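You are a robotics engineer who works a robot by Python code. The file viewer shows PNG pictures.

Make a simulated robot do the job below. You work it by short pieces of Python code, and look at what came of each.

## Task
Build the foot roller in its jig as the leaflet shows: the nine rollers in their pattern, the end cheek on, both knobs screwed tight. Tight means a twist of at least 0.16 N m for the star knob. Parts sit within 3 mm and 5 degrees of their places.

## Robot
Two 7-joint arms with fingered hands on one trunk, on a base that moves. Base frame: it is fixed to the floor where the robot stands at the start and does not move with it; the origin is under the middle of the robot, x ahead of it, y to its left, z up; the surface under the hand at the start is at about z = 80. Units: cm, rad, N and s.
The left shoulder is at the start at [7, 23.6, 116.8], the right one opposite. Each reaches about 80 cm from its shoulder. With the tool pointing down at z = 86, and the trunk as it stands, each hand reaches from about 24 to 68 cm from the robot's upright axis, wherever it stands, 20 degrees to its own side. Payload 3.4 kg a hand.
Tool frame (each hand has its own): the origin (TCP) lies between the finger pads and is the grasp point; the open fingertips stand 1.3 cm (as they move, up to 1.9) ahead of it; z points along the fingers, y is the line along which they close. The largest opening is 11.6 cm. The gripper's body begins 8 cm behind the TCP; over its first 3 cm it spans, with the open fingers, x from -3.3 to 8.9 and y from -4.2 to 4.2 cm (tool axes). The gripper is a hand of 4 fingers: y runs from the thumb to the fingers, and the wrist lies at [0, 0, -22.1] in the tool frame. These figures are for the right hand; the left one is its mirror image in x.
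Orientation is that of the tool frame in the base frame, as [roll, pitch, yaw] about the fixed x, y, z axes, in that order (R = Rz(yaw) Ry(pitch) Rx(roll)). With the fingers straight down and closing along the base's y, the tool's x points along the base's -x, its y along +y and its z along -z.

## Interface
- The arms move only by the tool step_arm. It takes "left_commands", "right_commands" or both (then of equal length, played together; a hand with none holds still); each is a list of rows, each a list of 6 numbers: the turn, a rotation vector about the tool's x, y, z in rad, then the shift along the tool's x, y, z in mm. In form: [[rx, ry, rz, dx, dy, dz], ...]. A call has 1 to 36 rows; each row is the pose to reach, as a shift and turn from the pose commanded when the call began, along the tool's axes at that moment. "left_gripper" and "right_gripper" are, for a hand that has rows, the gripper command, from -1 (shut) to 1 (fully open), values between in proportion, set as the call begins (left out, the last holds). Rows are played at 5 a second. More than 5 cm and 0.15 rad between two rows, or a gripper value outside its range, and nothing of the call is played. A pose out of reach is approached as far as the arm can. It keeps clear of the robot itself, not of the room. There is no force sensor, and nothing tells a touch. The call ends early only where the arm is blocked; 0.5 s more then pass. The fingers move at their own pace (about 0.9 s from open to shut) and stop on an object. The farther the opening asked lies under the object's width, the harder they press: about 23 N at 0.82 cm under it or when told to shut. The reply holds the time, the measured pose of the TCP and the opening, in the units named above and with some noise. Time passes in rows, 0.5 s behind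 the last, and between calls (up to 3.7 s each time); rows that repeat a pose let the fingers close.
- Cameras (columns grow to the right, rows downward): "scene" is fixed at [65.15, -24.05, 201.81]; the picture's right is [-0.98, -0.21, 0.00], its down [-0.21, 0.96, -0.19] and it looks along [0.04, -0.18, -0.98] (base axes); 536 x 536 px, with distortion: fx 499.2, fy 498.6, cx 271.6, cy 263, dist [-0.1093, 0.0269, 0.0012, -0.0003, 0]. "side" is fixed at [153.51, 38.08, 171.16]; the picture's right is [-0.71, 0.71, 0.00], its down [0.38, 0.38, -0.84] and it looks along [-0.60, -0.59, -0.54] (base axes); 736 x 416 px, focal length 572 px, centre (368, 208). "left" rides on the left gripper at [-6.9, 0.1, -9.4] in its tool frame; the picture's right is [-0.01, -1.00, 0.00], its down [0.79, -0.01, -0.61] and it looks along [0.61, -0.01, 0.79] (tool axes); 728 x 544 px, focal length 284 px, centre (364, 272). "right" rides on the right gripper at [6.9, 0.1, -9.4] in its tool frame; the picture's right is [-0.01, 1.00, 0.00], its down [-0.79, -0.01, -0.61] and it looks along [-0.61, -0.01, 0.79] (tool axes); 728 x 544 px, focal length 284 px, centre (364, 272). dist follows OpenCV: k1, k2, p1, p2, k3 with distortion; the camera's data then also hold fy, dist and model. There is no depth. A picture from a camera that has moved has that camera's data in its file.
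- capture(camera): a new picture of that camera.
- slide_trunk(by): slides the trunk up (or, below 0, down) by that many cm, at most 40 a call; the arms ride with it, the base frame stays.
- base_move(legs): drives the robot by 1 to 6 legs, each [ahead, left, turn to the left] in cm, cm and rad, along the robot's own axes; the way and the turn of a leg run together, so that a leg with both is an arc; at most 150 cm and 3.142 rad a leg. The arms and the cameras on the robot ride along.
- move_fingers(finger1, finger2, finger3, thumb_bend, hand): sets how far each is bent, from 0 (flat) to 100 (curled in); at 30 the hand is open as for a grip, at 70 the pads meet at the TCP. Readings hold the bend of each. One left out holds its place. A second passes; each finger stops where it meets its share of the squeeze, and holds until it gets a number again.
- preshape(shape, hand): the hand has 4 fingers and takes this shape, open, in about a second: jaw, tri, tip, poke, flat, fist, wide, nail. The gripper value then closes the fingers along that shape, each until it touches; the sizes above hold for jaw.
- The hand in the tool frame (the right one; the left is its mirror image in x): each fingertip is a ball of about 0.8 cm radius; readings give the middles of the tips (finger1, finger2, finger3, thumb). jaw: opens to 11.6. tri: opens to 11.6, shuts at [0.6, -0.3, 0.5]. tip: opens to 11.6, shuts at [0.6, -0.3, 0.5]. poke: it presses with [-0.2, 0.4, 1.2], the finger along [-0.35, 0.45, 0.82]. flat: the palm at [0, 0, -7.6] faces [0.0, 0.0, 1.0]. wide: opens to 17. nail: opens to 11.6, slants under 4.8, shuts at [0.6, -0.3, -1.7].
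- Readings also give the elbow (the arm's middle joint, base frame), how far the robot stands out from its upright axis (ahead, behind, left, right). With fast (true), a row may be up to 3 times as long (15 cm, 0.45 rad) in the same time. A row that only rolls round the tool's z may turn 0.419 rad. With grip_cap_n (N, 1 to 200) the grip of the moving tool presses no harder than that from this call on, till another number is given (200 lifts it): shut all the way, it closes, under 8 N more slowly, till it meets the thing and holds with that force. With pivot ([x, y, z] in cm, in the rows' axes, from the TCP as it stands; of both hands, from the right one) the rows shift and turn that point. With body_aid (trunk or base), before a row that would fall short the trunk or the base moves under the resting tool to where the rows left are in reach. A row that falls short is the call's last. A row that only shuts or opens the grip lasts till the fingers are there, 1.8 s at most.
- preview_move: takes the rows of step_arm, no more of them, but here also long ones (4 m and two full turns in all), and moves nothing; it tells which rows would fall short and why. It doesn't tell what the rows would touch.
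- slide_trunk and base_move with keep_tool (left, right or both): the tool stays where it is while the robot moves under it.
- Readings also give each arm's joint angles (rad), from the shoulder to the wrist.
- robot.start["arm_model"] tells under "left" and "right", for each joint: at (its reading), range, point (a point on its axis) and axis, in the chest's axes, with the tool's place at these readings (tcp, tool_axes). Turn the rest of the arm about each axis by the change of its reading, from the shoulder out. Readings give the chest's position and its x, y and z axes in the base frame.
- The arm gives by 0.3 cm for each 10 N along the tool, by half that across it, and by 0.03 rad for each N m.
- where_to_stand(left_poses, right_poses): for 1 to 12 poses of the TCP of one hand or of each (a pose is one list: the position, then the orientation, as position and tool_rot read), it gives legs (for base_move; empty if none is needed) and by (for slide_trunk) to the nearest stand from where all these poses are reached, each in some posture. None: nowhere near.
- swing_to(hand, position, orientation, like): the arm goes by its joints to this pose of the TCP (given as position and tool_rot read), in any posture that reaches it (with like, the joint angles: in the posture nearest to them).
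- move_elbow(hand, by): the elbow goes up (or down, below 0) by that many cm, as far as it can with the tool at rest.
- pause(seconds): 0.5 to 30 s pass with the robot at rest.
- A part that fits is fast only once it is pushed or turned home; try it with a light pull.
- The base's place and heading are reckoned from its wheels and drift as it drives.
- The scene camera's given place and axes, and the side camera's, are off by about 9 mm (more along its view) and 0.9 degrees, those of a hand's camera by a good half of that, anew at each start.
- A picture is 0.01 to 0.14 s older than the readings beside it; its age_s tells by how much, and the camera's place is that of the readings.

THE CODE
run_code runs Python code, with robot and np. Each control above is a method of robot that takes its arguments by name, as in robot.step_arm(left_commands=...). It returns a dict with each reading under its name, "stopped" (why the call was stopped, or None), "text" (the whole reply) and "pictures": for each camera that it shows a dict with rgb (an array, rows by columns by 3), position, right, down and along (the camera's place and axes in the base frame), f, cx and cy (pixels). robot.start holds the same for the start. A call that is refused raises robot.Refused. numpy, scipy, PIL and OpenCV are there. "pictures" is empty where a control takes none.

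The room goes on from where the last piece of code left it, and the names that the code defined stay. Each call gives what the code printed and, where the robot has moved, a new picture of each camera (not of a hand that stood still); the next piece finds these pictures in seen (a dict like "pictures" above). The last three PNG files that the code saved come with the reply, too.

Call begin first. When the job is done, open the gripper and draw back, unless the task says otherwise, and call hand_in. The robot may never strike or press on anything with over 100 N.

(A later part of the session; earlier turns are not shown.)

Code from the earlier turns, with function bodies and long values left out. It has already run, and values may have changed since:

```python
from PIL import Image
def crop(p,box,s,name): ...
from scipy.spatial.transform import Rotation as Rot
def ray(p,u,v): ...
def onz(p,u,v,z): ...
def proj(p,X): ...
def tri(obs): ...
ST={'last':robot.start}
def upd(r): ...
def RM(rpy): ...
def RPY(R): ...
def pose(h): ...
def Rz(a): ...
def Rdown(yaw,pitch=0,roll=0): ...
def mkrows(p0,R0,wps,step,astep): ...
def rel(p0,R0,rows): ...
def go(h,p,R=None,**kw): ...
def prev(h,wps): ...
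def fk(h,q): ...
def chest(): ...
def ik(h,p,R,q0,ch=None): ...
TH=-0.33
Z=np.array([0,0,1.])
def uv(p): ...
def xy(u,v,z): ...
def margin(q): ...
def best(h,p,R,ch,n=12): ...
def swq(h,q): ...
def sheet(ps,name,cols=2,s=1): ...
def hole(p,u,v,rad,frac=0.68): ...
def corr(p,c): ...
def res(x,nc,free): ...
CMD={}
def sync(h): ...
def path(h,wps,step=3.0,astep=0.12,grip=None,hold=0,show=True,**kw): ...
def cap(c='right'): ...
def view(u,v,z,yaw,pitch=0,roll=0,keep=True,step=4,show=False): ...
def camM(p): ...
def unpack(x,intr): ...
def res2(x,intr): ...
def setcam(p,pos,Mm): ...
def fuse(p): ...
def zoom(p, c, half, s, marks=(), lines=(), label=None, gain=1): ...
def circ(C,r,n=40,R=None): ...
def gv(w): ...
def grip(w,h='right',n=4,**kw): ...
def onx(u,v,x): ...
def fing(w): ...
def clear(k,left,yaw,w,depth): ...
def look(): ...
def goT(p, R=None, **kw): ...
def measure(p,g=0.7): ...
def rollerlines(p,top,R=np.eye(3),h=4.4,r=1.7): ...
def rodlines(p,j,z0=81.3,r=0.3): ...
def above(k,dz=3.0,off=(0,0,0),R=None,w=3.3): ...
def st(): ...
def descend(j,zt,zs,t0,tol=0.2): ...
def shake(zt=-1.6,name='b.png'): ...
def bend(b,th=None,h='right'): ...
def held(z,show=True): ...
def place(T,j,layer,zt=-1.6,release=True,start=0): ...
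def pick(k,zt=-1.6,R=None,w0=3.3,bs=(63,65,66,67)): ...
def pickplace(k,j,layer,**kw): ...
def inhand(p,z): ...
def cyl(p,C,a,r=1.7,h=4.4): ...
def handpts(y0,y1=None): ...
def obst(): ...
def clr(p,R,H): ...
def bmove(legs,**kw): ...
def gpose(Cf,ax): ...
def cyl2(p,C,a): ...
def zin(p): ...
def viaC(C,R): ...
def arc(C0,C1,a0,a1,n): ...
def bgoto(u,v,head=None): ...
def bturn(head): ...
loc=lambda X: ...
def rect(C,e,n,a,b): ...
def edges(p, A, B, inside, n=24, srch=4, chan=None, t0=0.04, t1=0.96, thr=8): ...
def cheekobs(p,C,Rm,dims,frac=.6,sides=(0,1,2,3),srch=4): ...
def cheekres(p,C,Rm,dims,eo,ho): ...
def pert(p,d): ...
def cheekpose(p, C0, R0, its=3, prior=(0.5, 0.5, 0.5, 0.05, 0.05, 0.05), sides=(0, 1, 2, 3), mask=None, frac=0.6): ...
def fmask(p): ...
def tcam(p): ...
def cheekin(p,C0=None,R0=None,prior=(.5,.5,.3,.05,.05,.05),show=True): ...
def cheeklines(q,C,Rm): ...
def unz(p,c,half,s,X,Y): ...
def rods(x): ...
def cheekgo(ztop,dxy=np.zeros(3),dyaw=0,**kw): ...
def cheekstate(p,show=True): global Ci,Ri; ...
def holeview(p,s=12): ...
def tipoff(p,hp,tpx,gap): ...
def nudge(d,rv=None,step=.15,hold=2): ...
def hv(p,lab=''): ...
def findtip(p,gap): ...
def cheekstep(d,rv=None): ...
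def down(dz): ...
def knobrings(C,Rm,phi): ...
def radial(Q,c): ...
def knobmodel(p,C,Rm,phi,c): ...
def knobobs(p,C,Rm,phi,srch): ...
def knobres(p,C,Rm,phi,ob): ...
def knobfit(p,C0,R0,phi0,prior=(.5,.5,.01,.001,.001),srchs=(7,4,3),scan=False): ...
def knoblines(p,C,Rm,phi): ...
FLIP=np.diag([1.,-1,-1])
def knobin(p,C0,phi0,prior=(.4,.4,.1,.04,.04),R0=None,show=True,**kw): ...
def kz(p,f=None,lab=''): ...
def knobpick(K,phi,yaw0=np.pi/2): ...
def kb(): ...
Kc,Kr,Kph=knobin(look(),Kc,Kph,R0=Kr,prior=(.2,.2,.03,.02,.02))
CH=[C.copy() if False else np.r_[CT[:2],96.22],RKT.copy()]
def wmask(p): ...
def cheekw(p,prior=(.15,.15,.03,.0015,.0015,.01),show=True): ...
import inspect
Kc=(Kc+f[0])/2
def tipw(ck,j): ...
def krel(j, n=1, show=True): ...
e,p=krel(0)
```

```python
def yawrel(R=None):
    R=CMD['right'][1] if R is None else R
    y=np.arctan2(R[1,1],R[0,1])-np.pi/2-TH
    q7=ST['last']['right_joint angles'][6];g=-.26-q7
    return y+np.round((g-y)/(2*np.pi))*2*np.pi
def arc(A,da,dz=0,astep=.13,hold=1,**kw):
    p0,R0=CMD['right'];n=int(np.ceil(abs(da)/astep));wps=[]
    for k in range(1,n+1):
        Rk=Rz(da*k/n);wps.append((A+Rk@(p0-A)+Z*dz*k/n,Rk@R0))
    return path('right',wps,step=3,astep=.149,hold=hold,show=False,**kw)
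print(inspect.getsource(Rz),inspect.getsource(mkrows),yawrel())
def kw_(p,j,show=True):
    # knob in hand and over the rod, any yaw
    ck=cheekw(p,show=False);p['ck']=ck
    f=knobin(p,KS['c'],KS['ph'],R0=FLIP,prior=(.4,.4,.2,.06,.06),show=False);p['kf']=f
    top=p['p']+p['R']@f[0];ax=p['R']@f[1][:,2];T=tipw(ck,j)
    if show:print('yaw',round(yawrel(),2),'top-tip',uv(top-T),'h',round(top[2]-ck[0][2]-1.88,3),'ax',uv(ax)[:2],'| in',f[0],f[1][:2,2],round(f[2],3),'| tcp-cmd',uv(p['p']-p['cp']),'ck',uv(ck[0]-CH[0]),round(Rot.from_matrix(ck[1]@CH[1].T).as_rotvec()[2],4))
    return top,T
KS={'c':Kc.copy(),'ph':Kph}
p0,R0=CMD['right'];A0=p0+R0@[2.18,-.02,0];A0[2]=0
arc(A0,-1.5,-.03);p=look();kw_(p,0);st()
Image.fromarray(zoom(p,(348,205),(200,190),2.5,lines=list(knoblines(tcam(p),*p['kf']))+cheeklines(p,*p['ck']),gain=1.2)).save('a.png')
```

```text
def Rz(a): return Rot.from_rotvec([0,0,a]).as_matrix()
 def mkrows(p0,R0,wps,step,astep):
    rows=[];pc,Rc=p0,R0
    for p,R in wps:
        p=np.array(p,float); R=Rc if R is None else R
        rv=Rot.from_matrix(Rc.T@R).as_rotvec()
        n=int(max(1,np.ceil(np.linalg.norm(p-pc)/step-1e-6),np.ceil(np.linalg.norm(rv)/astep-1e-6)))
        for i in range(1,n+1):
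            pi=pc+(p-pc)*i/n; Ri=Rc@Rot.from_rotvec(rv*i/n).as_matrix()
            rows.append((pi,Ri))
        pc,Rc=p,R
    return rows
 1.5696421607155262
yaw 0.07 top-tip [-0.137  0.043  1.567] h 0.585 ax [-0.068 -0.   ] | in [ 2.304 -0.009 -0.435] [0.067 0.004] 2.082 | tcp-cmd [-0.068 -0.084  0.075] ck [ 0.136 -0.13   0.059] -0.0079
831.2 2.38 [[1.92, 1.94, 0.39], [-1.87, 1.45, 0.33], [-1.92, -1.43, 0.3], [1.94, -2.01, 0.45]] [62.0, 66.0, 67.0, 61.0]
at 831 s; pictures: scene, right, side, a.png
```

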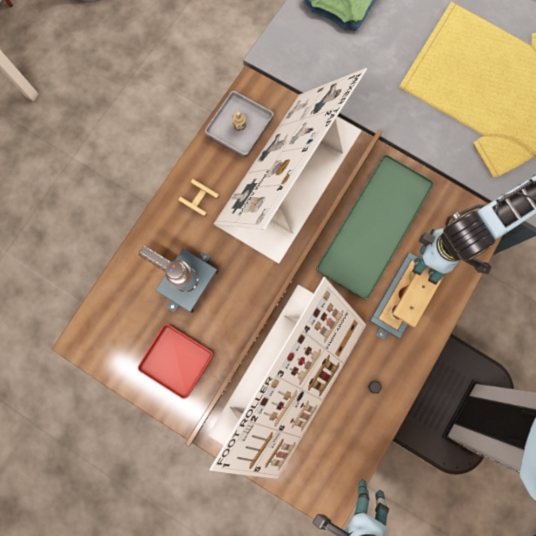

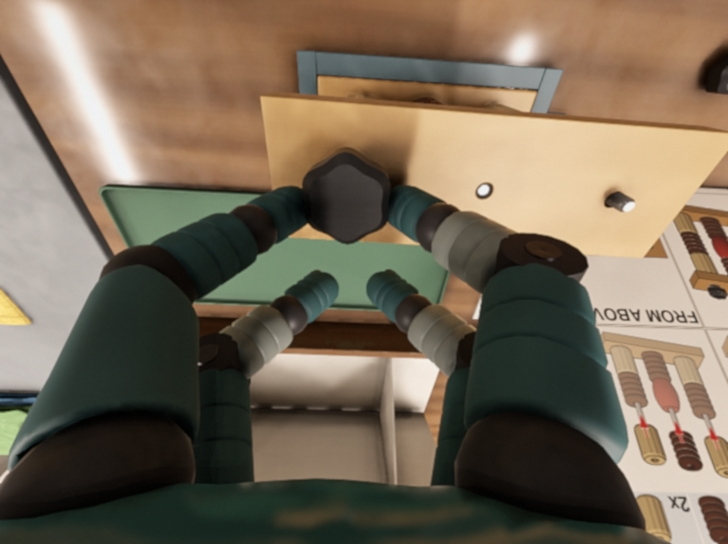

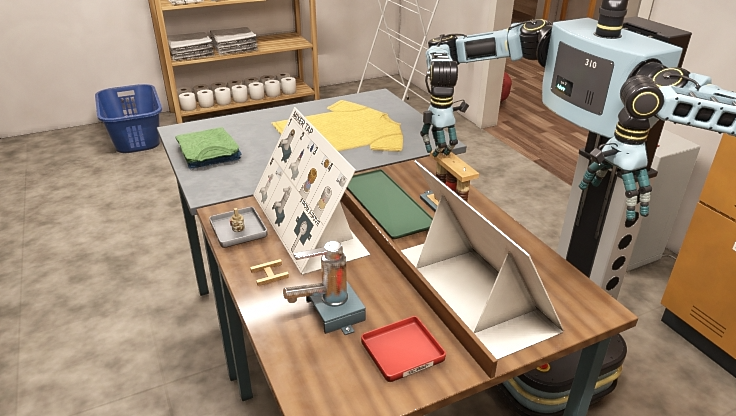

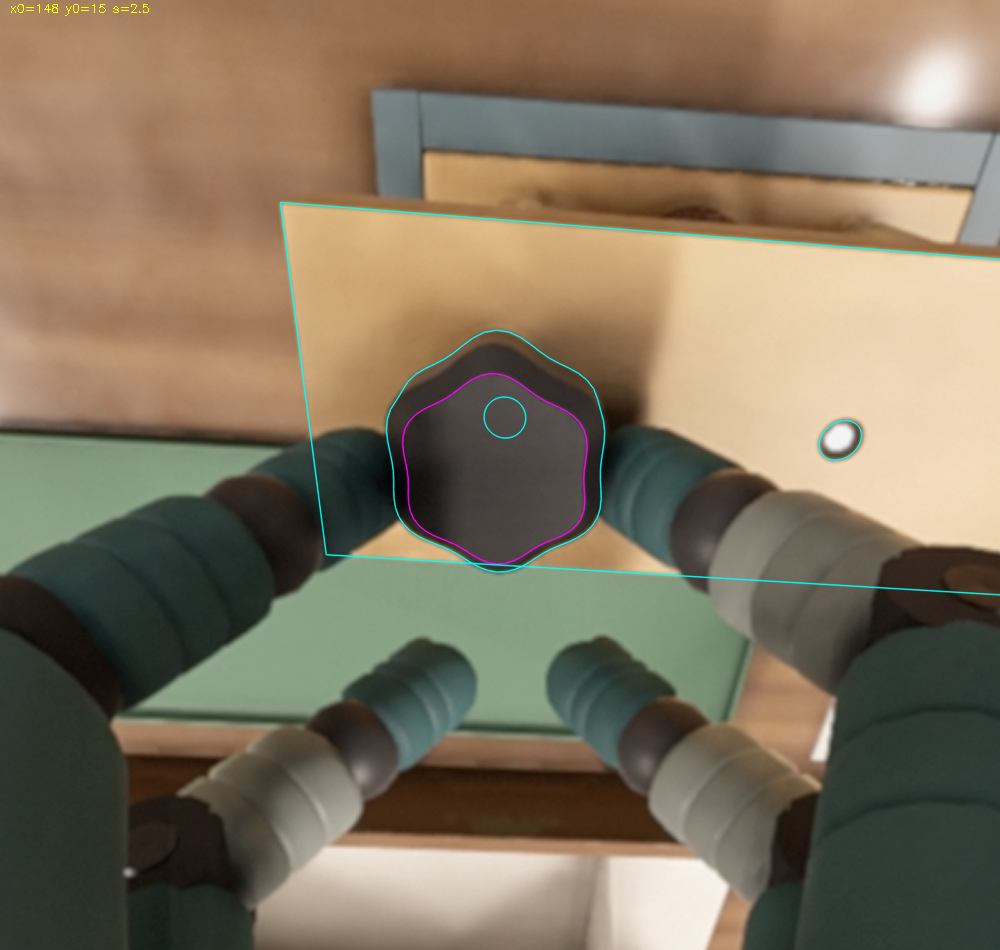

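```python
print(prev('right',[(A0+Rz(a)@(CMD['right'][0]-A0),Rz(a)@CMD['right'][1]) for a in(-1,-2,-3)]))
ims=[]
for k in range(2):
    arc(A0,-1.5,-.03);p=look();kw_(p,0);st()
    ims.append(zoom(p,(348,205),(200,190),1.6,lines=list(knoblines(tcam(p),*p['kf']))+cheeklines(p,*p['ck']),gain=1.2))
sheet(ims,'a.png',2);print(ST['last']['right_joint angles'])
```

```text
every row is in reach
right fingertips at the last pose, as now bent (base frame): [[34.5, -52.8, 97.7], [30.8, -51.7, 97.8], [31.2, -48.9, 97.8], [35.0, -48.7, 97.7]]
{'stopped': None, 'text': 'every row is in reach\nright fingertips at the last pose, as now bent (base frame): [[34.5, -52.8, 97.7], [30.8, -51.7, 97.8], [31.2, -48.9, 97.8], [35.0, -48.7, 97.7]]', 'every row is in reach': '', 'right fingertips at the last pose, as now bent (base frame)': [[34.5, -52.8, 97.7], [30.8, -51.7, 97.8], [31.2, -48.9, 97.8], [35.0, -48.7, 97.7]], 'pictures': {}}
yaw -1.43 top-tip [0.021 0.074 1.492] h 0.513 ax [ 0.004 -0.015] | in [ 2.305 -0.026 -0.526] [-0.015  0.006] 2.121 | tcp-cmd [-0.224 -0.168 -0.049] ck [-0.066 -0.122  0.069] -0.0092
834.4 2.37 [[1.89, 1.97, 0.41], [-1.92, 0.98, 0.18], [-1.91, -0.98, 0.13], [1.94, -2.0, 0.37]] [62.0, 70.0, 70.0, 61.0]
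yaw -2.93 top-tip [0.046 0.077 1.45 ] h 0.472 ax [-0.012 -0.002] | in [ 2.326 -0.03  -0.49 ] [-0.012  0.001] 2.15 | tcp-cmd [-0.162  0.01  -0.064] ck [ 0.087 -0.022  0.031] -0.0015
837.7 2.34 [[1.89, 1.97, 0.41], [-1.92, 0.98, 0.18], [-1.93, -0.9, 0.17], [1.79, -2.0, 0.45]] [63.0, 70.0, 70.0, 61.0]
[1.052, 0.885, -1.103, 2.154, 1.325, -1.785, 2.52]
at 838 s; pictures: scene, right, side, a.png
```

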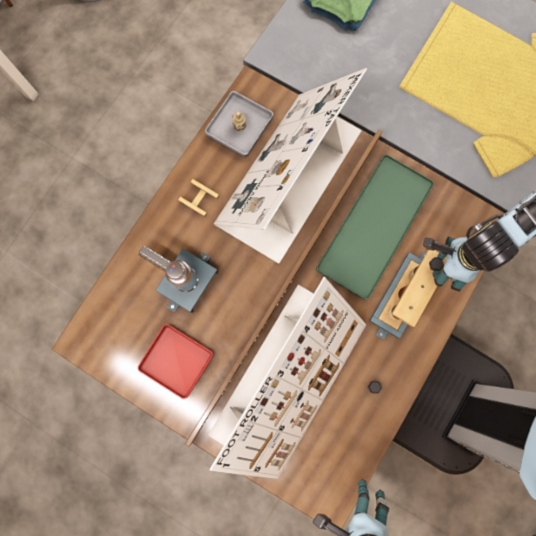

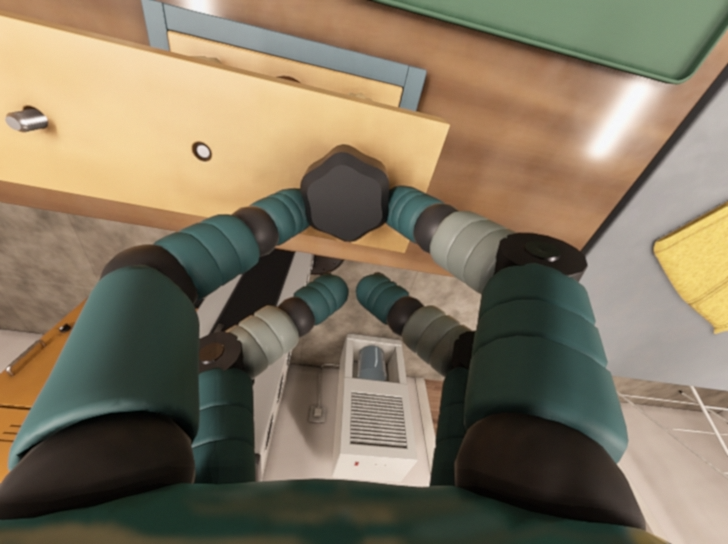

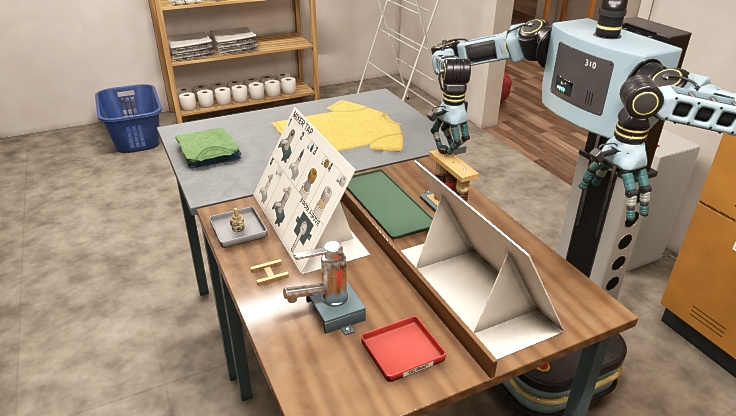

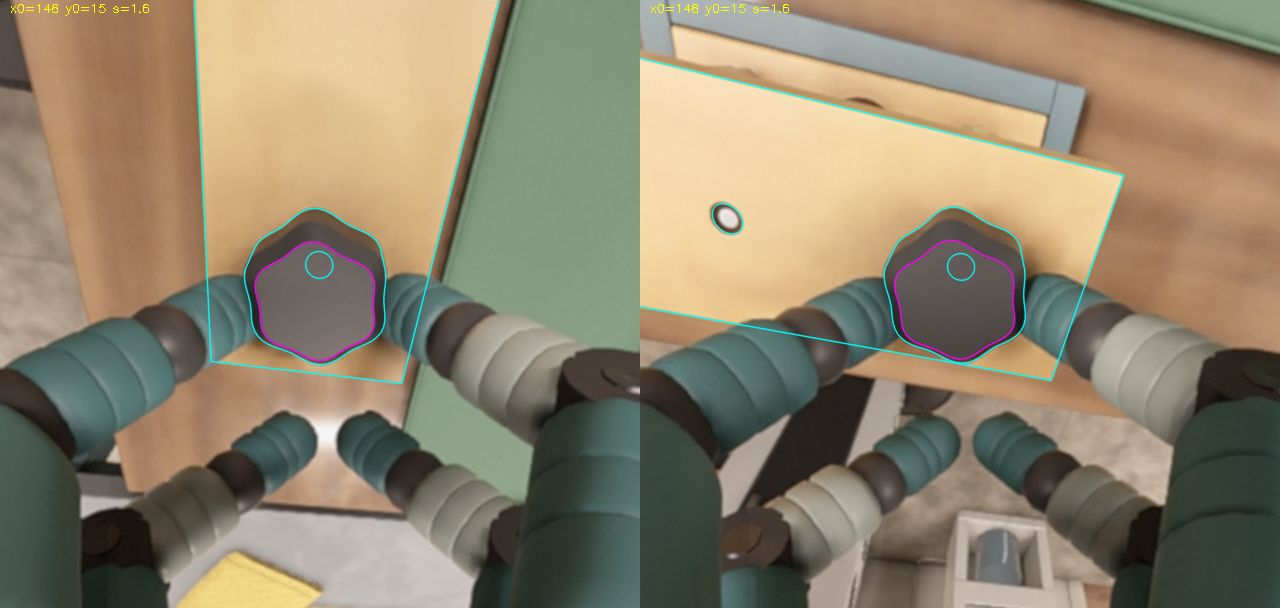

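```python
KS={'c':p['kf'][0].copy(),'ph':p['kf'][2]}
nudge(Z*.25,step=.1,hold=3);p=look();kw_(p,0);st()
nudge(-Z*.2,step=.1,hold=3);p=look();kw_(p,0);st()
```

```text
yaw -2.93 top-tip [0.045 0.084 1.453] h 0.507 ax [-0.012  0.002] | in [ 2.369 -0.08  -0.416] [-0.011 -0.003] 2.133 | tcp-cmd [-0.086  0.113 -0.156] ck [0.207 0.13  0.08 ] -0.0035
839.5 2.27 [[1.89, 1.97, 0.41], [-1.84, 0.96, 0.22], [-1.9, -1.01, 0.21], [1.87, -1.97, 0.42]] [63.0, 70.0, 70.0, 61.0]
yaw -2.93 top-tip [0.041 0.064 1.436] h 0.456 ax [-0.013 -0.007] | in [ 2.355  0.018 -0.397] [-0.012  0.005] 2.136 | tcp-cmd [-0.118 -0.038 -0.04 ] ck [ 0.181 -0.098  0.031] -0.0028
841.2 2.19 [[1.85, 2.02, 0.49], [-1.96, 1.48, 0.23], [-1.91, -1.4, 0.37], [1.87, -1.97, 0.45]] [62.0, 66.0, 66.0, 62.0]
at 841 s; pictures: scene, side
```

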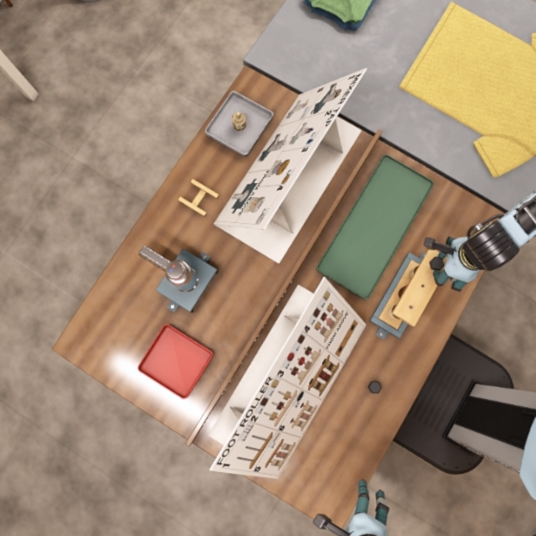

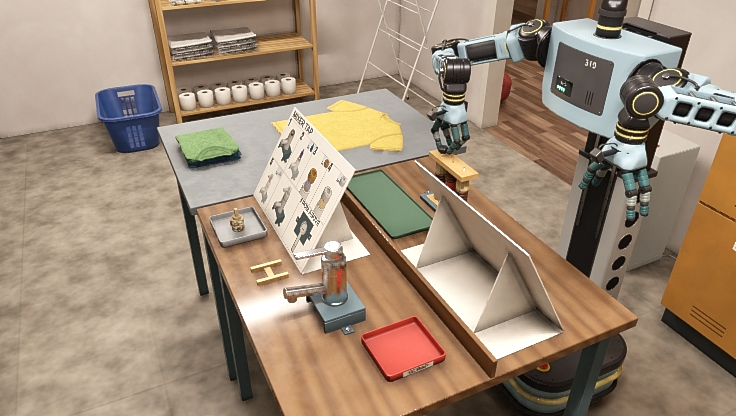

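```python
KS={'c':p['kf'][0].copy(),'ph':p['kf'][2]}
grip(2.9,n=3);grip(4.0,n=3);st()
p=look();top,T=kw_(p,0);Pfree=[p]
def kfree(p,K,phw,show=True,scan=False):
    # free knob, vertical: fit in world
    ck=cheekw(p,show=False);p['ck']=ck
    f=knobfit(p,K,np.eye(3),phw,prior=(.4,.4,.15,.002,.002),scan=scan);p['kwf']=f
    t=p['R'].T@(f[0]-p['p']);p['kt']=t
    if show:print('yaw',round(yawrel(),2),'K',uv(f[0]),'h',round(f[0][2]-ck[0][2]-1.88,3),'phw',round(f[2],3),'rel cheek',ck[1].T@(f[0]-ck[0]),'| in',t,'axis cmd',uv(p['cp']+p['cR']@t),f[3])
    return f
d=p['R']@p['kf'][1]@[np.cos(p['kf'][2]),np.sin(p['kf'][2]),0];phw=np.arctan2(d[1],d[0])
f=kfree(p,top,phw)
Image.fromarray(zoom(p,(348,205),(200,190),2,lines=list(knoblines(p,*f[:3]))+cheeklines(p,*p['ck']),gain=1.2)).save('a.png')
```

```text
843.6 3.91 [[1.88, 2.82, 0.37], [-1.86, 2.77, 0.36], [-1.88, -2.74, 0.45], [1.8, -2.84, 0.46]] [56.0, 57.0, 56.0, 56.0]
yaw -2.93 top-tip [0.038 0.071 1.448] h 0.468 ax [-0.017 -0.004] | in [ 2.227  0.011 -0.359] [-0.014  0.002] 2.139 | tcp-cmd [-0.096 -0.019 -0.021] ck [ 0.084 -0.108  0.003] -0.0035
yaw -2.93 K [ 49.576 -36.722  98.567] h 0.464 phw 2.023 rel cheek [5.419 0.058 2.344] | in [ 2.228  0.011 -0.355] axis cmd [ 49.675 -36.71   98.576] (61, 54, 0.28)
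at 844 s; pictures: scene, right, side, a.png
```

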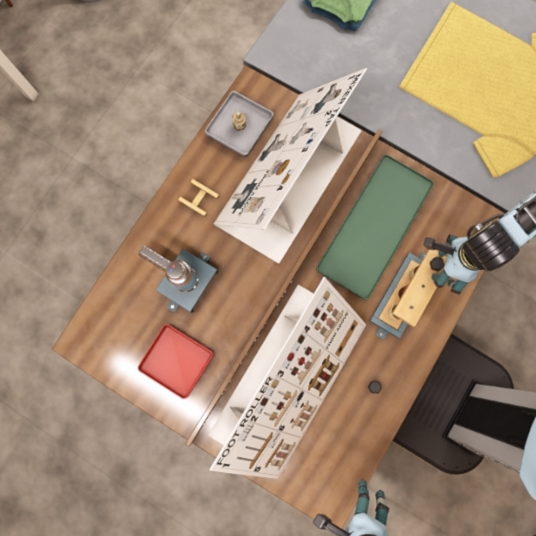

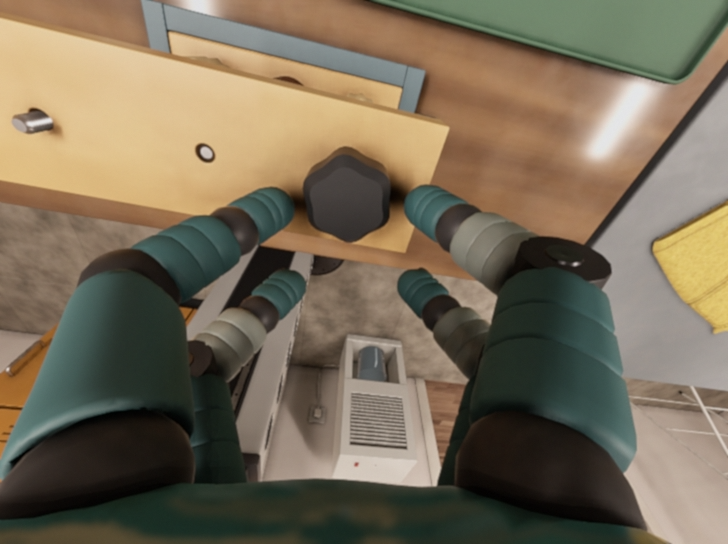

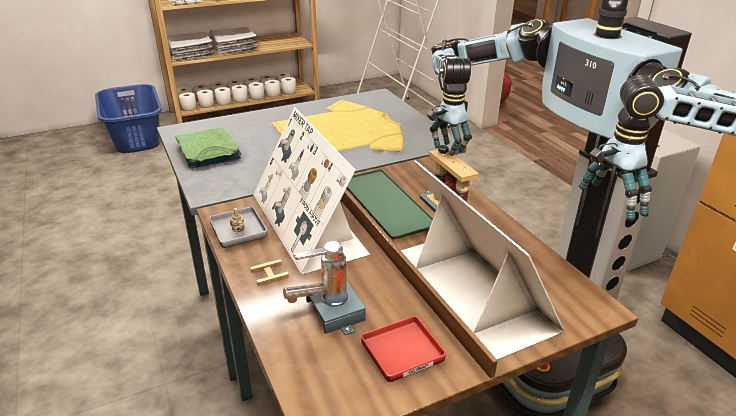

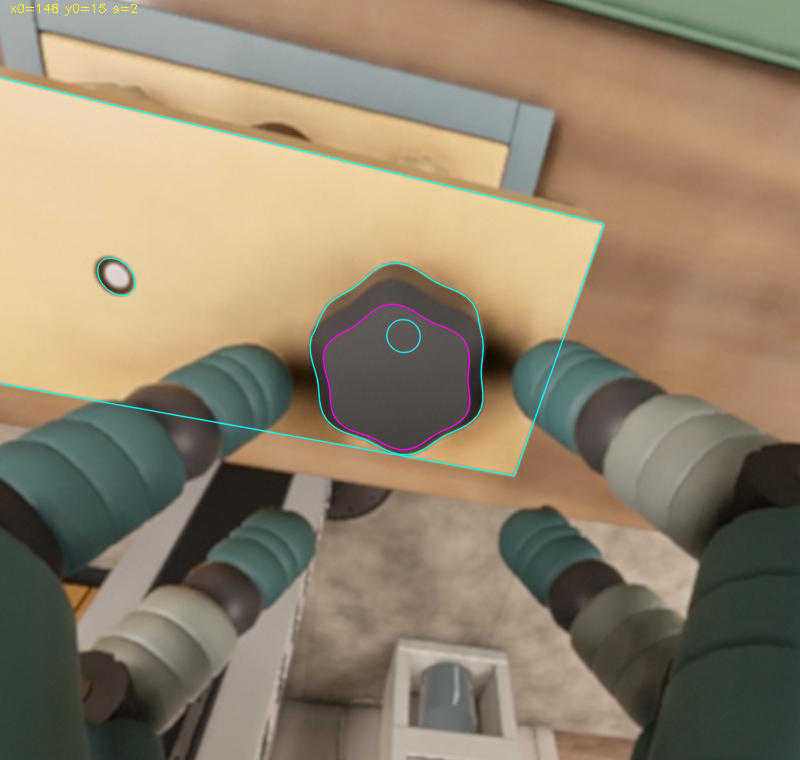

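```python
Kw,phw=f[0].copy(),f[2]
A0=xy(49.66,-36.68,0)
p0,R0=CMD['right'];zc=p0[2];print(zc)
go('right',A0-R0@[1.95,0,0]+Z*zc,R0,step=.2,hold=1,show=False)
AX=[]
for k in range(4):
    arc(A0,5.2/4,0,astep=.145);p=look();f=kfree(p,Kw,phw);AX.append((yawrel(),p['cp']+p['cR']@p['kt']))
print(ST['last']['right_joint angles'])
Image.fromarray(zoom(p,(348,205),(200,190),2,lines=list(knoblines(p,*f[:3]))+cheeklines(p,*p['ck']),gain=1.2)).save('a.png')
```

```text
98.22588952133054
yaw -1.63 K [ 49.63  -36.79   98.546] h 0.467 phw 2.02 rel cheek [5.402 0.05  2.348] | in [ 1.807  0.097 -0.333] axis cmd [ 49.749 -36.828  98.56 ] (72, 51, 0.27)
yaw -0.33 K [ 49.58  -36.759  98.481] h 0.475 phw 2.019 rel cheek [5.431 0.024 2.324] | in [ 1.826 -0.039 -0.257] axis cmd [ 49.765 -36.757  98.484] (54, 58, 0.34)
yaw 0.97 K [ 49.672 -36.712  98.524] h 0.3 phw 2.025 rel cheek [5.434 0.13  2.15 ] | in [ 1.882 -0.068 -0.277] axis cmd [ 49.754 -36.663  98.503] (72, 43, 0.44)
yaw 2.27 K [ 49.66  -36.646  98.53 ] h 0.472 phw 2.024 rel cheek [5.38  0.069 2.355] | in [ 1.982 -0.022 -0.314] axis cmd [ 49.698 -36.691  98.54 ] (72, 38, 0.27)
[1.297, 0.853, -1.361, 2.098, 1.412, -1.66, -2.623]
at 854 s; pictures: scene, right, side, a.png
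```

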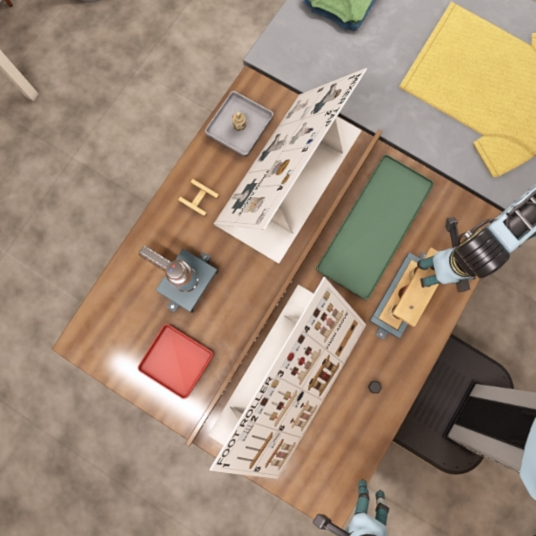

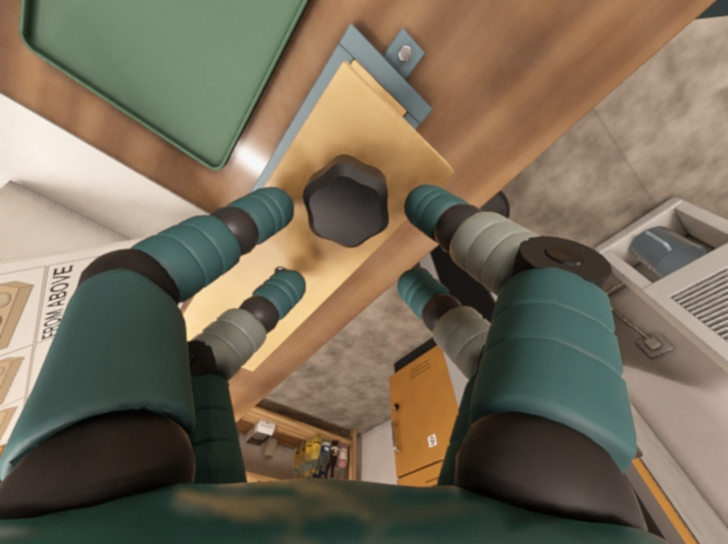

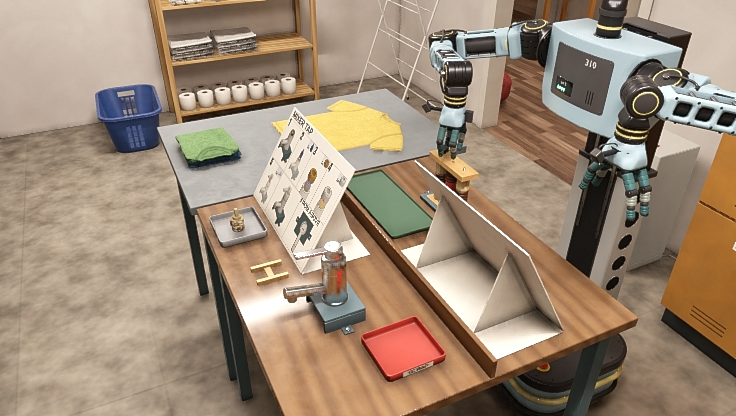

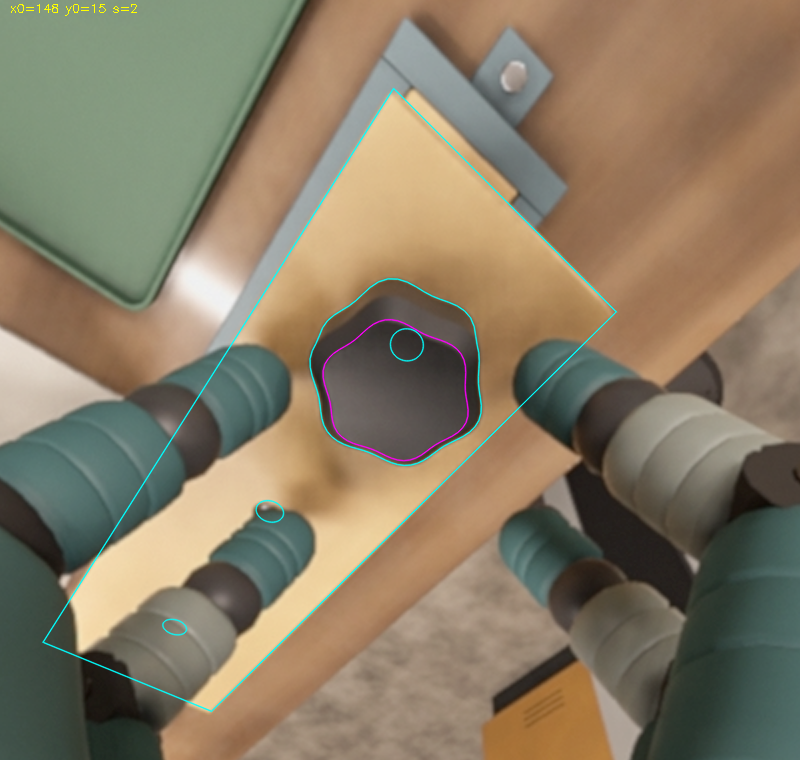

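```python
SC={'A':xy(49.72,-36.72,0),'K':f[0].copy(),'ph':f[2],'j':0,'pitch':.12,'ztop':98.53}
def hp(y,z): R=Rdown(TH+y);return SC['A']-R@[1.92,0,0]+Z*z,R
def toyaw(y,z,astep=.145,hold=1,**kw):
    y0=yawrel();z0=CMD['right'][0][2];n=max(1,int(np.ceil(abs(y-y0)/astep)))
    return path('right',[hp(y0+(y-y0)*k/n,z0+(z-z0)*k/n) for k in range(1,n+1)],step=3,astep=.149,hold=hold,show=False,**kw)
def flat_yaw(ymax):
    y=SC['ph']-np.pi/6+np.pi/2-TH;return y+np.floor((ymax-y)/(np.pi/3))*np.pi/3
def inh(p):
    f=knobin(p,np.array([1.92,0,-.3]),KS['ph'],prior=(.4,.4,.15,.02,.02),show=False);p['kf']=f;KS['ph']=f[2]
    ck=cheekw(p,show=False);p['ck']=ck;top=p['p']+p['R']@f[0];r=ST['last']
    d=p['R']@f[1]@[np.cos(f[2]),np.sin(f[2]),0];SC['ph']=np.arctan2(d[1],d[0]);SC['K']=top
    print(f"yaw {yawrel():.2f} h {top[2]-ck[0][2]-1.88:.3f} ztop {top[2]:.2f} in {f[0]} slip {f[2]-2.094:.3f} w {r['right_grip_width']} tips {r['right_fingertips'][0]} {r['right_fingertips'][3]} ck {uv(ck[0]-CH[0])} {Rot.from_matrix(ck[1]@CH[1].T).as_rotvec()[2]:.4f}")
    return f[2]-2.094
def closek(capn=12):
    grip(3.1,n=2,grip_cap_n=capn);grip(2.0,n=5,grip_cap_n=capn);KS['ph']=2.094
def openk():
    grip(4.0,n=4);p=look();f=kfree(p,SC['K'],SC['ph']);SC['K'],SC['ph']=f[0].copy(),f[2];return p
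def turn(y1,seg=1.35,lim=.15):
    y0=yawrel();n=int(np.ceil((y0-y1)/seg-1e-6));s0=KS['ph']-2.094
    for k in range(n):
        da=(y0-y1)/n;toyaw(y0-da*(k+1),CMD['right'][0][2]-SC['pitch']*da/2/np.pi,astep=.13);p=look();s=inh(p)
        if s-s0>lim: print('slip');return p,False
    return p,True
y=flat_yaw(2.5);print(y)
toyaw(y,SC['ztop']-.3,hold=2);closek();p=look();inh(p)
p,ok=turn(-2.95)
ims=[kz(p,p['kf'])];p=openk();ims.append(kz(p));sheet(ims,'a.png',2)
```

```text
2.3536150798712487
yaw 2.35 h 0.516 ztop 98.62 in [ 1.975 -0.055 -0.335] slip 0.006 w 2.47 tips [1.94, 2.01, 0.49] [1.79, -2.12, 0.52] ck [ 0.098 -0.044  0.001] -0.0022
yaw 1.03 h 0.496 ztop 98.63 in [ 2.01   0.017 -0.415] slip 0.067 w 2.39 tips [1.91, 2.05, 0.35] [1.79, -2.12, 0.52] ck [ 0.14  -0.154  0.037] -0.0051
yaw -0.30 h 0.395 ztop 98.58 in [ 2.033  0.002 -0.361] slip 0.086 w 2.34 tips [1.91, 2.05, 0.35] [1.78, -2.1, 0.47] ck [ 0.088 -0.135  0.083] -0.0060
yaw -1.62 h 0.429 ztop 98.51 in [ 2.031 -0.02  -0.439] slip 0.099 w 2.3 tips [1.91, 2.05, 0.35] [1.91, -2.05, 0.53] ck [ 0.032 -0.077 -0.02 ] -0.0069
yaw -2.95 h 0.338 ztop 98.51 in [ 2.141 -0.043 -0.43 ] slip 0.081 w 2.35 tips [1.94, 1.84, 0.39] [1.84, -2.07, 0.37] ck [ 0.223 -0.038  0.073] -0.0038
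yaw -2.95 K [ 49.517 -36.66   98.476] h 0.378 phw 2.019 rel cheek [5.41  0.071 2.26 ] | in [ 1.891 -0.111 -0.372] axis cmd [ 49.67  -36.617  98.5  ] (60, 41, 0.24)
at 870 s; pictures: scene, right, side, a.png
```

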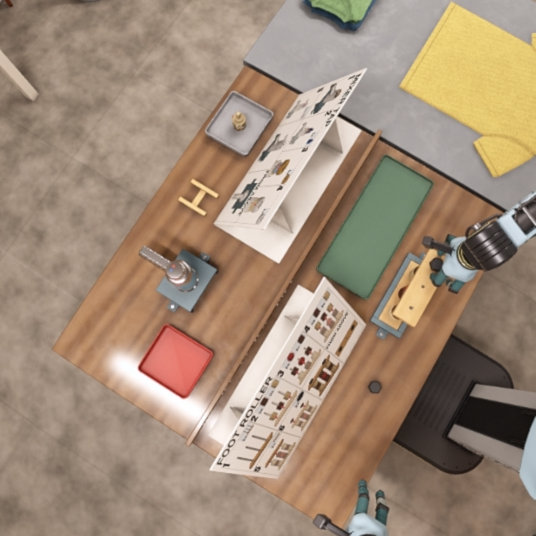

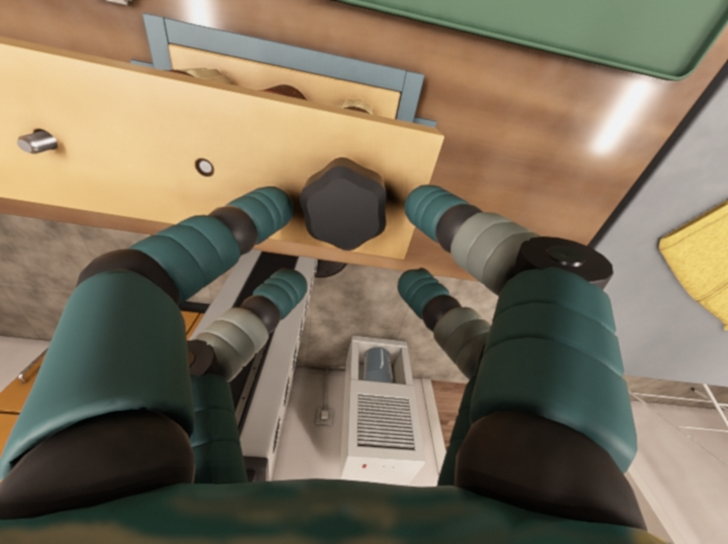

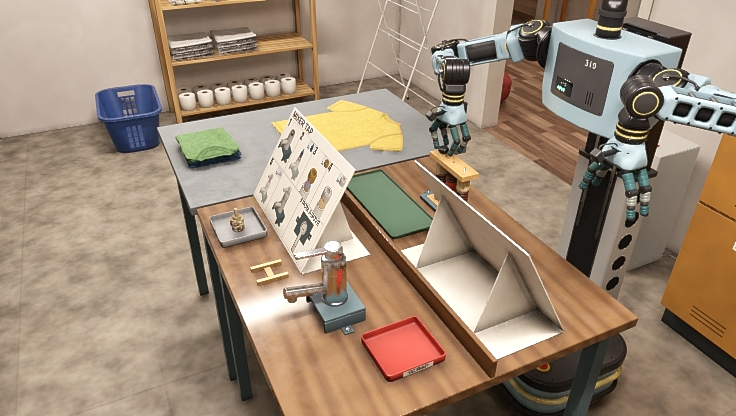

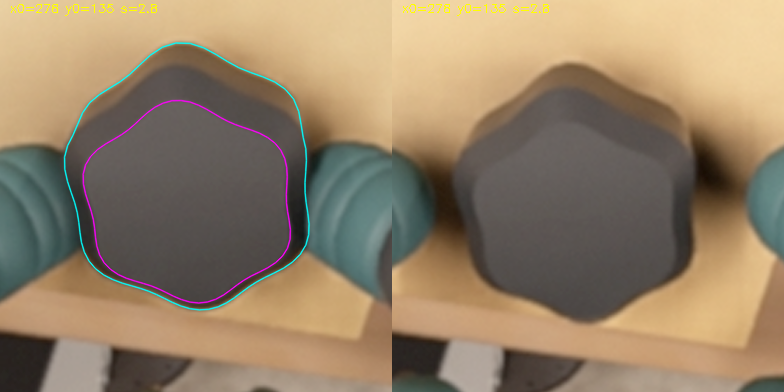

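```python
SC['pitch']=.1
def hp(y,z): R=Rdown(TH+y);return SC['A']-R@[2.08,0,0]+Z*z,R
SC['ztop']=98.53-.085
def stroke(seg=1.8,y1=-2.95,lim=.2,capn=12):
    y=flat_yaw(2.5);toyaw(y,SC['ztop']-.3,hold=2);closek(capn);p=look();inh(p);ph0=SC['ph'];y0=yawrel()
    p,ok=turn(y1,seg,lim);da=y0-yawrel()-(KS['ph']-2.094)
    SC['ztop']-=SC['pitch']*da/2/np.pi
    return p,ok
for k in range(3):
    p,ok=stroke()
    if not ok:break
    p=openk()
Image.fromarray(kz(p)).save('a.png');print(SC['ztop'])
```

```text
yaw 2.35 h 0.466 ztop 98.57 in [ 2.023 -0.007 -0.338] slip -0.000 w 2.27 tips [1.87, 2.06, 0.58] [1.81, -2.07, 0.48] ck [-0.069 -0.114  0.007] -0.0023
yaw 0.58 h 0.358 ztop 98.45 in [ 2.054  0.097 -0.419] slip 0.078 w 2.21 tips [1.87, 2.06, 0.58] [1.83, -1.94, 0.51] ck [ 0.092 -0.09  -0.006] -0.0039
yaw -1.18 h 0.334 ztop 98.40 in [ 2.115  0.058 -0.44 ] slip 0.079 w 2.23 tips [1.87, 2.06, 0.58] [1.96, -2.12, 0.57] ck [ 0.15  -0.083 -0.029] -0.0043
yaw -2.95 h 0.272 ztop 98.44 in [ 2.203 -0.    -0.388] slip 0.083 w 2.26 tips [1.9, 1.99, 0.55] [1.74, -2.12, 0.45] ck [ 0.194 -0.049  0.063] -0.0039
yaw -2.95 K [ 49.521 -36.665  98.407] h 0.302 phw 2.032 rel cheek [5.411 0.07  2.183] | in [ 1.996 -0.07  -0.312] axis cmd [ 49.625 -36.667  98.373] (59, 47, 0.25)
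yaw 2.36 h 0.296 ztop 98.40 in [ 2.012  0.007 -0.462] slip 0.001 w 2.32 tips [1.92, 2.09, 0.49] [1.86, -2.14, 0.53] ck [-0.004 -0.026 -0.   ] -0.0022
yaw 0.59 h 0.300 ztop 98.40 in [ 2.141  0.066 -0.444] slip 0.080 w 2.2 tips [1.92, 2.09, 0.49] [1.94, -2.01, 0.47] ck [ 0.008 -0.105  0.002] -0.0033
yaw -1.18 h 0.257 ztop 98.35 in [ 2.142  0.001 -0.422] slip 0.098 w 2.29 tips [1.96, 1.97, 0.56] [1.82, -2.1, 0.52] ck [ 0.037 -0.075 -0.007] -0.0070
yaw -2.95 h -0.248 ztop 97.86 in [ 1.783 -0.012  0.04 ] slip 0.089 w 2.16 tips [1.96, 1.97, 0.56] [1.88, -1.95, 0.43] ck [ 0.138 -0.049  0.012] -0.0030
yaw -2.95 K [ 49.485 -36.667  98.266] h 0.201 phw 2.033 rel cheek [5.414 0.067 2.082] | in [ 2.065 -0.076 -0.335] axis cmd [ 49.691 -36.648  98.312] (59, 47, 0.26)
yaw 2.36 h 0.179 ztop 98.28 in [ 2.057  0.021 -0.394] slip 0.004 w 2.23 tips [1.88, 2.04, 0.44] [1.87, -2.09, 0.47] ck [ 0.037 -0.017  0.   ] -0.0029
yaw 0.59 h 0.212 ztop 98.34 in [ 2.13   0.096 -0.481] slip 0.054 w 2.12 tips [1.88, 2.04, 0.44] [1.89, -2.01, 0.48] ck [ 0.073 -0.05   0.031] -0.0038
yaw -1.18 h 0.186 ztop 98.33 in [ 2.16   0.026 -0.426] slip 0.055 w 2.13 tips [1.87, 2.0, 0.52] [1.89, -2.01, 0.48] ck [ 0.048 -0.136  0.041] -0.0073
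yaw -2.95 h 0.090 ztop 98.28 in [ 2.233  0.017 -0.408] slip 0.057 w 2.15 tips [1.87, 2.0, 0.52] [1.89, -2.01, 0.48] ck [ 0.207 -0.052  0.09 ] -0.0027
yaw -2.95 K [ 49.547 -36.675  98.257] h 0.131 phw 2.013 rel cheek [5.413 0.074 2.013] | in [ 2.047 -0.062 -0.35 ] axis cmd [ 49.676 -36.665  98.244] (59, 47, 0.24)
98.19519876500874
at 941 s; pictures: scene, side, a.png
```

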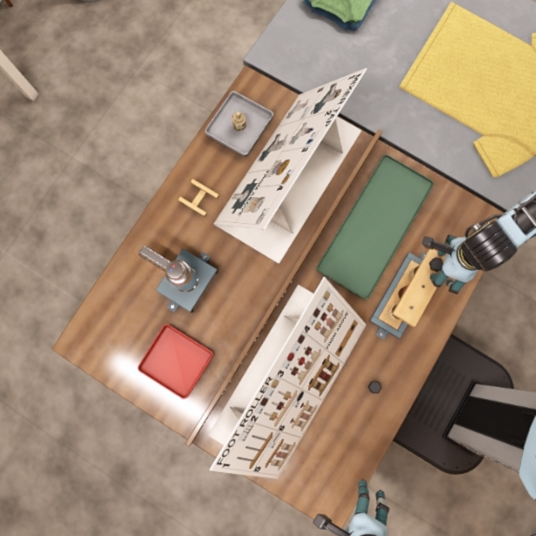

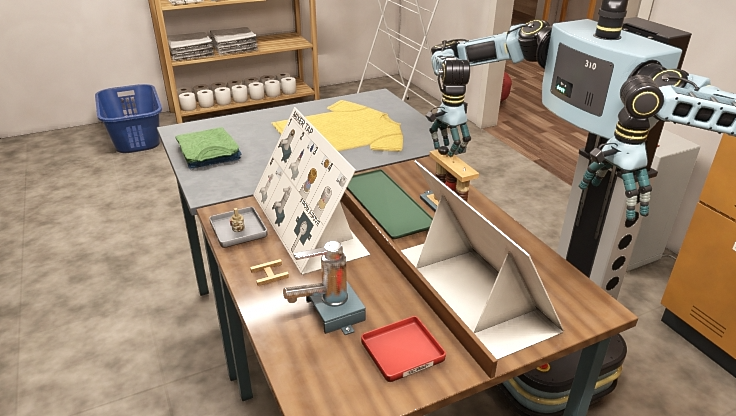

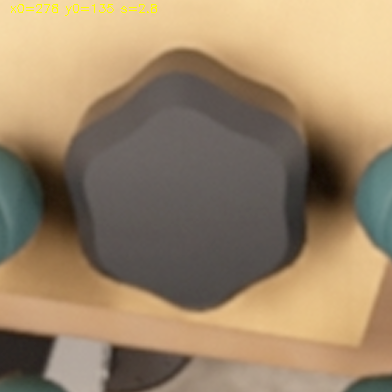

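```python
for k in range(2):
    p,ok=stroke(seg=.55,lim=.17)
    if not ok:break
    p=openk()
Image.fromarray(kz(p)).save('a.png');print(SC['ztop'])
```

```text
yaw 2.34 h 0.218 ztop 98.32 in [ 2.015 -0.063 -0.399] slip 0.005 w 2.36 tips [1.94, 2.03, 0.51] [1.76, -2.11, 0.38] ck [-0.023 -0.135 -0.   ] -0.0003
yaw 1.81 h 0.111 ztop 98.30 in [ 2.022  0.009 -0.406] slip 0.071 w 2.33 tips [1.85, 2.08, 0.55] [1.88, -2.17, 0.51] ck [ 0.074 -0.112  0.084] -0.0026
yaw 1.28 h 0.087 ztop 98.24 in [ 2.096 -0.019 -0.433] slip 0.067 w 2.36 tips [1.89, 2.05, 0.44] [1.88, -2.17, 0.51] ck [ 0.006 -0.072  0.049] -0.0006
yaw 0.75 h 0.181 ztop 98.29 in [ 2.1    0.048 -0.449] slip 0.073 w 2.36 tips [1.89, 2.05, 0.44] [1.94, -2.07, 0.4] ck [ 0.087 -0.096  0.013] -0.0042
yaw 0.23 h 0.079 ztop 98.22 in [ 2.141  0.05  -0.388] slip 0.064 w 2.2 tips [1.97, 2.1, 0.54] [1.93, -2.12, 0.5] ck [ 0.015 -0.174  0.038] -0.0037
yaw -0.30 h 0.097 ztop 98.25 in [ 2.2   -0.063 -0.479] slip 0.069 w 2.26 tips [1.87, 1.86, 0.41] [1.73, -2.04, 0.44] ck [-0.015 -0.143  0.058] -0.0093
yaw -0.83 h 0.086 ztop 98.19 in [ 2.161 -0.039 -0.381] slip 0.099 w 2.33 tips [1.93, 1.94, 0.47] [1.86, -2.14, 0.54] ck [ 0.014 -0.029  0.003] -0.0081
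yaw -1.36 h 0.097 ztop 98.28 in [ 2.196 -0.006 -0.48 ] slip 0.102 w 2.25 tips [1.93, 1.94, 0.47] [1.88, -2.1, 0.37] ck [0.018 0.026 0.079] -0.0098
yaw -1.89 h 0.108 ztop 98.26 in [ 2.172 -0.002 -0.462] slip 0.175 w 2.23 tips [1.93, 1.94, 0.47] [1.97, -2.1, 0.43] ck [0.082 0.054 0.052] -0.0075
slip
98.13060063852836
at 968 s; pictures: scene, right, side, a.png
```

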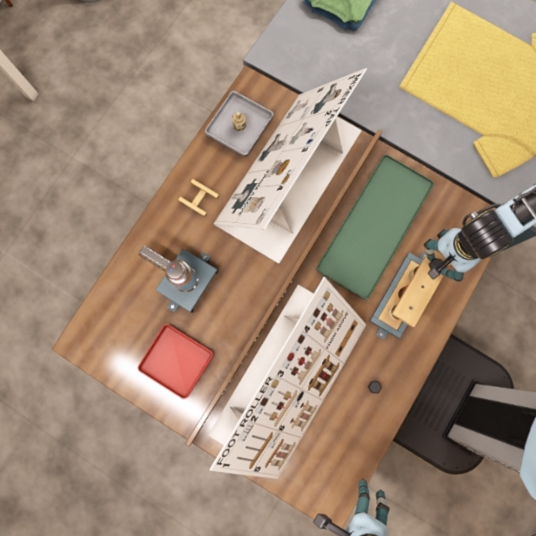

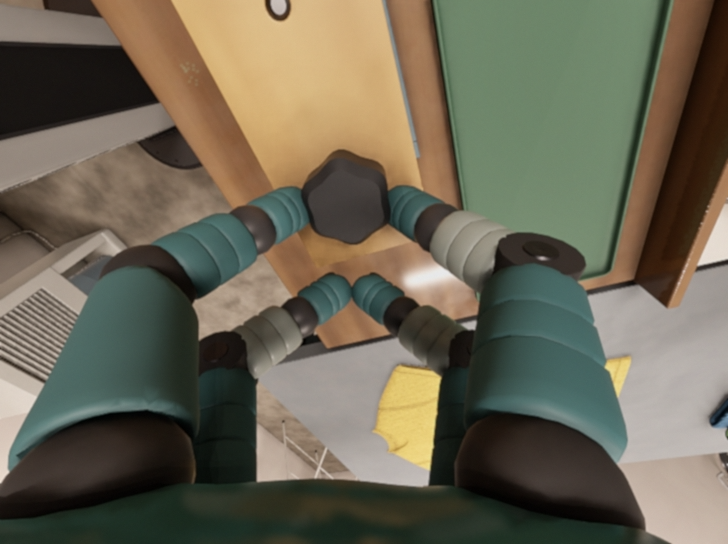

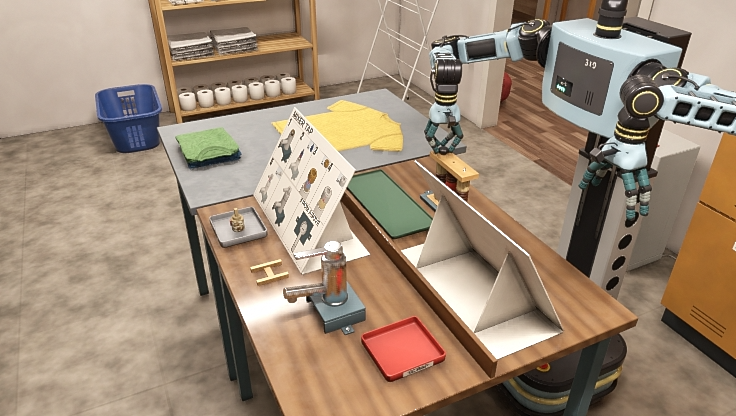

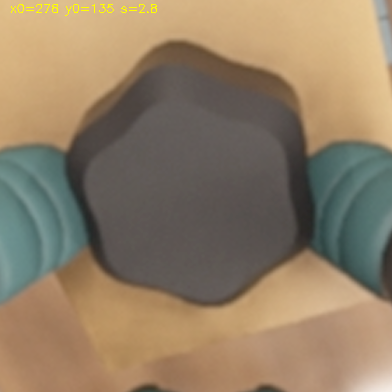

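```python
def kang(p): return SC['ph']-Rot.from_matrix(p['ck'][1]@CH[1].T).as_rotvec()[2]
print(kang(p))
def tight(n,da=.15,lim=.45):
    global p
    for k in range(n):
        toyaw(yawrel()-da,CMD['right'][0][2],astep=.08,hold=2);p=look();s=inh(p)
        print('    knob angle',round(kang(p),3),'hand yaw err',round(Rot.from_matrix(p['R']@p['cR'].T).as_rotvec()[2],4),'q7',p['q'][6])
        if s>lim:break
tight(4)
Image.fromarray(kz(p,p['kf'])).save('a.png')
```

```text
-3.0889356478330163
yaw -2.04 h 0.075 ztop 98.11 in [ 2.117  0.035 -0.436] slip 0.218 w 2.2 tips [1.93, 1.94, 0.47] [1.85, -1.93, 0.46] ck [ 0.105  0.001 -0.061] -0.0061
    knob angle 3.094 hand yaw err 0.0051 q7 1.569
yaw -2.19 h 0.112 ztop 98.18 in [ 1.946 -0.07  -0.458] slip 0.353 w 2.23 tips [1.86, 1.95, 0.42] [1.82, -2.07, 0.4] ck [-0.026 -0.169 -0.035] -0.0113
    knob angle 3.081 hand yaw err 0.0023 q7 1.728
yaw -2.34 h 0.109 ztop 98.22 in [ 1.931 -0.091 -0.472] slip 0.389 w 2.21 tips [1.96, 1.82, 0.38] [1.92, -2.08, 0.49] ck [-0.097 -0.068  0.008] -0.0112
    knob angle 2.968 hand yaw err 0.0031 q7 1.892
yaw -2.49 h 0.093 ztop 98.18 in [ 2.145 -0.024 -0.48 ] slip 0.528 w 2.14 tips [1.93, 1.93, 0.48] [1.87, -2.0, 0.55] ck [ 0.089 -0.012 -0.015] -0.0116
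    knob angle 2.956 hand yaw err 0.0018 q7 2.053
at 975 s; pictures: scene, right, side, a.png
```

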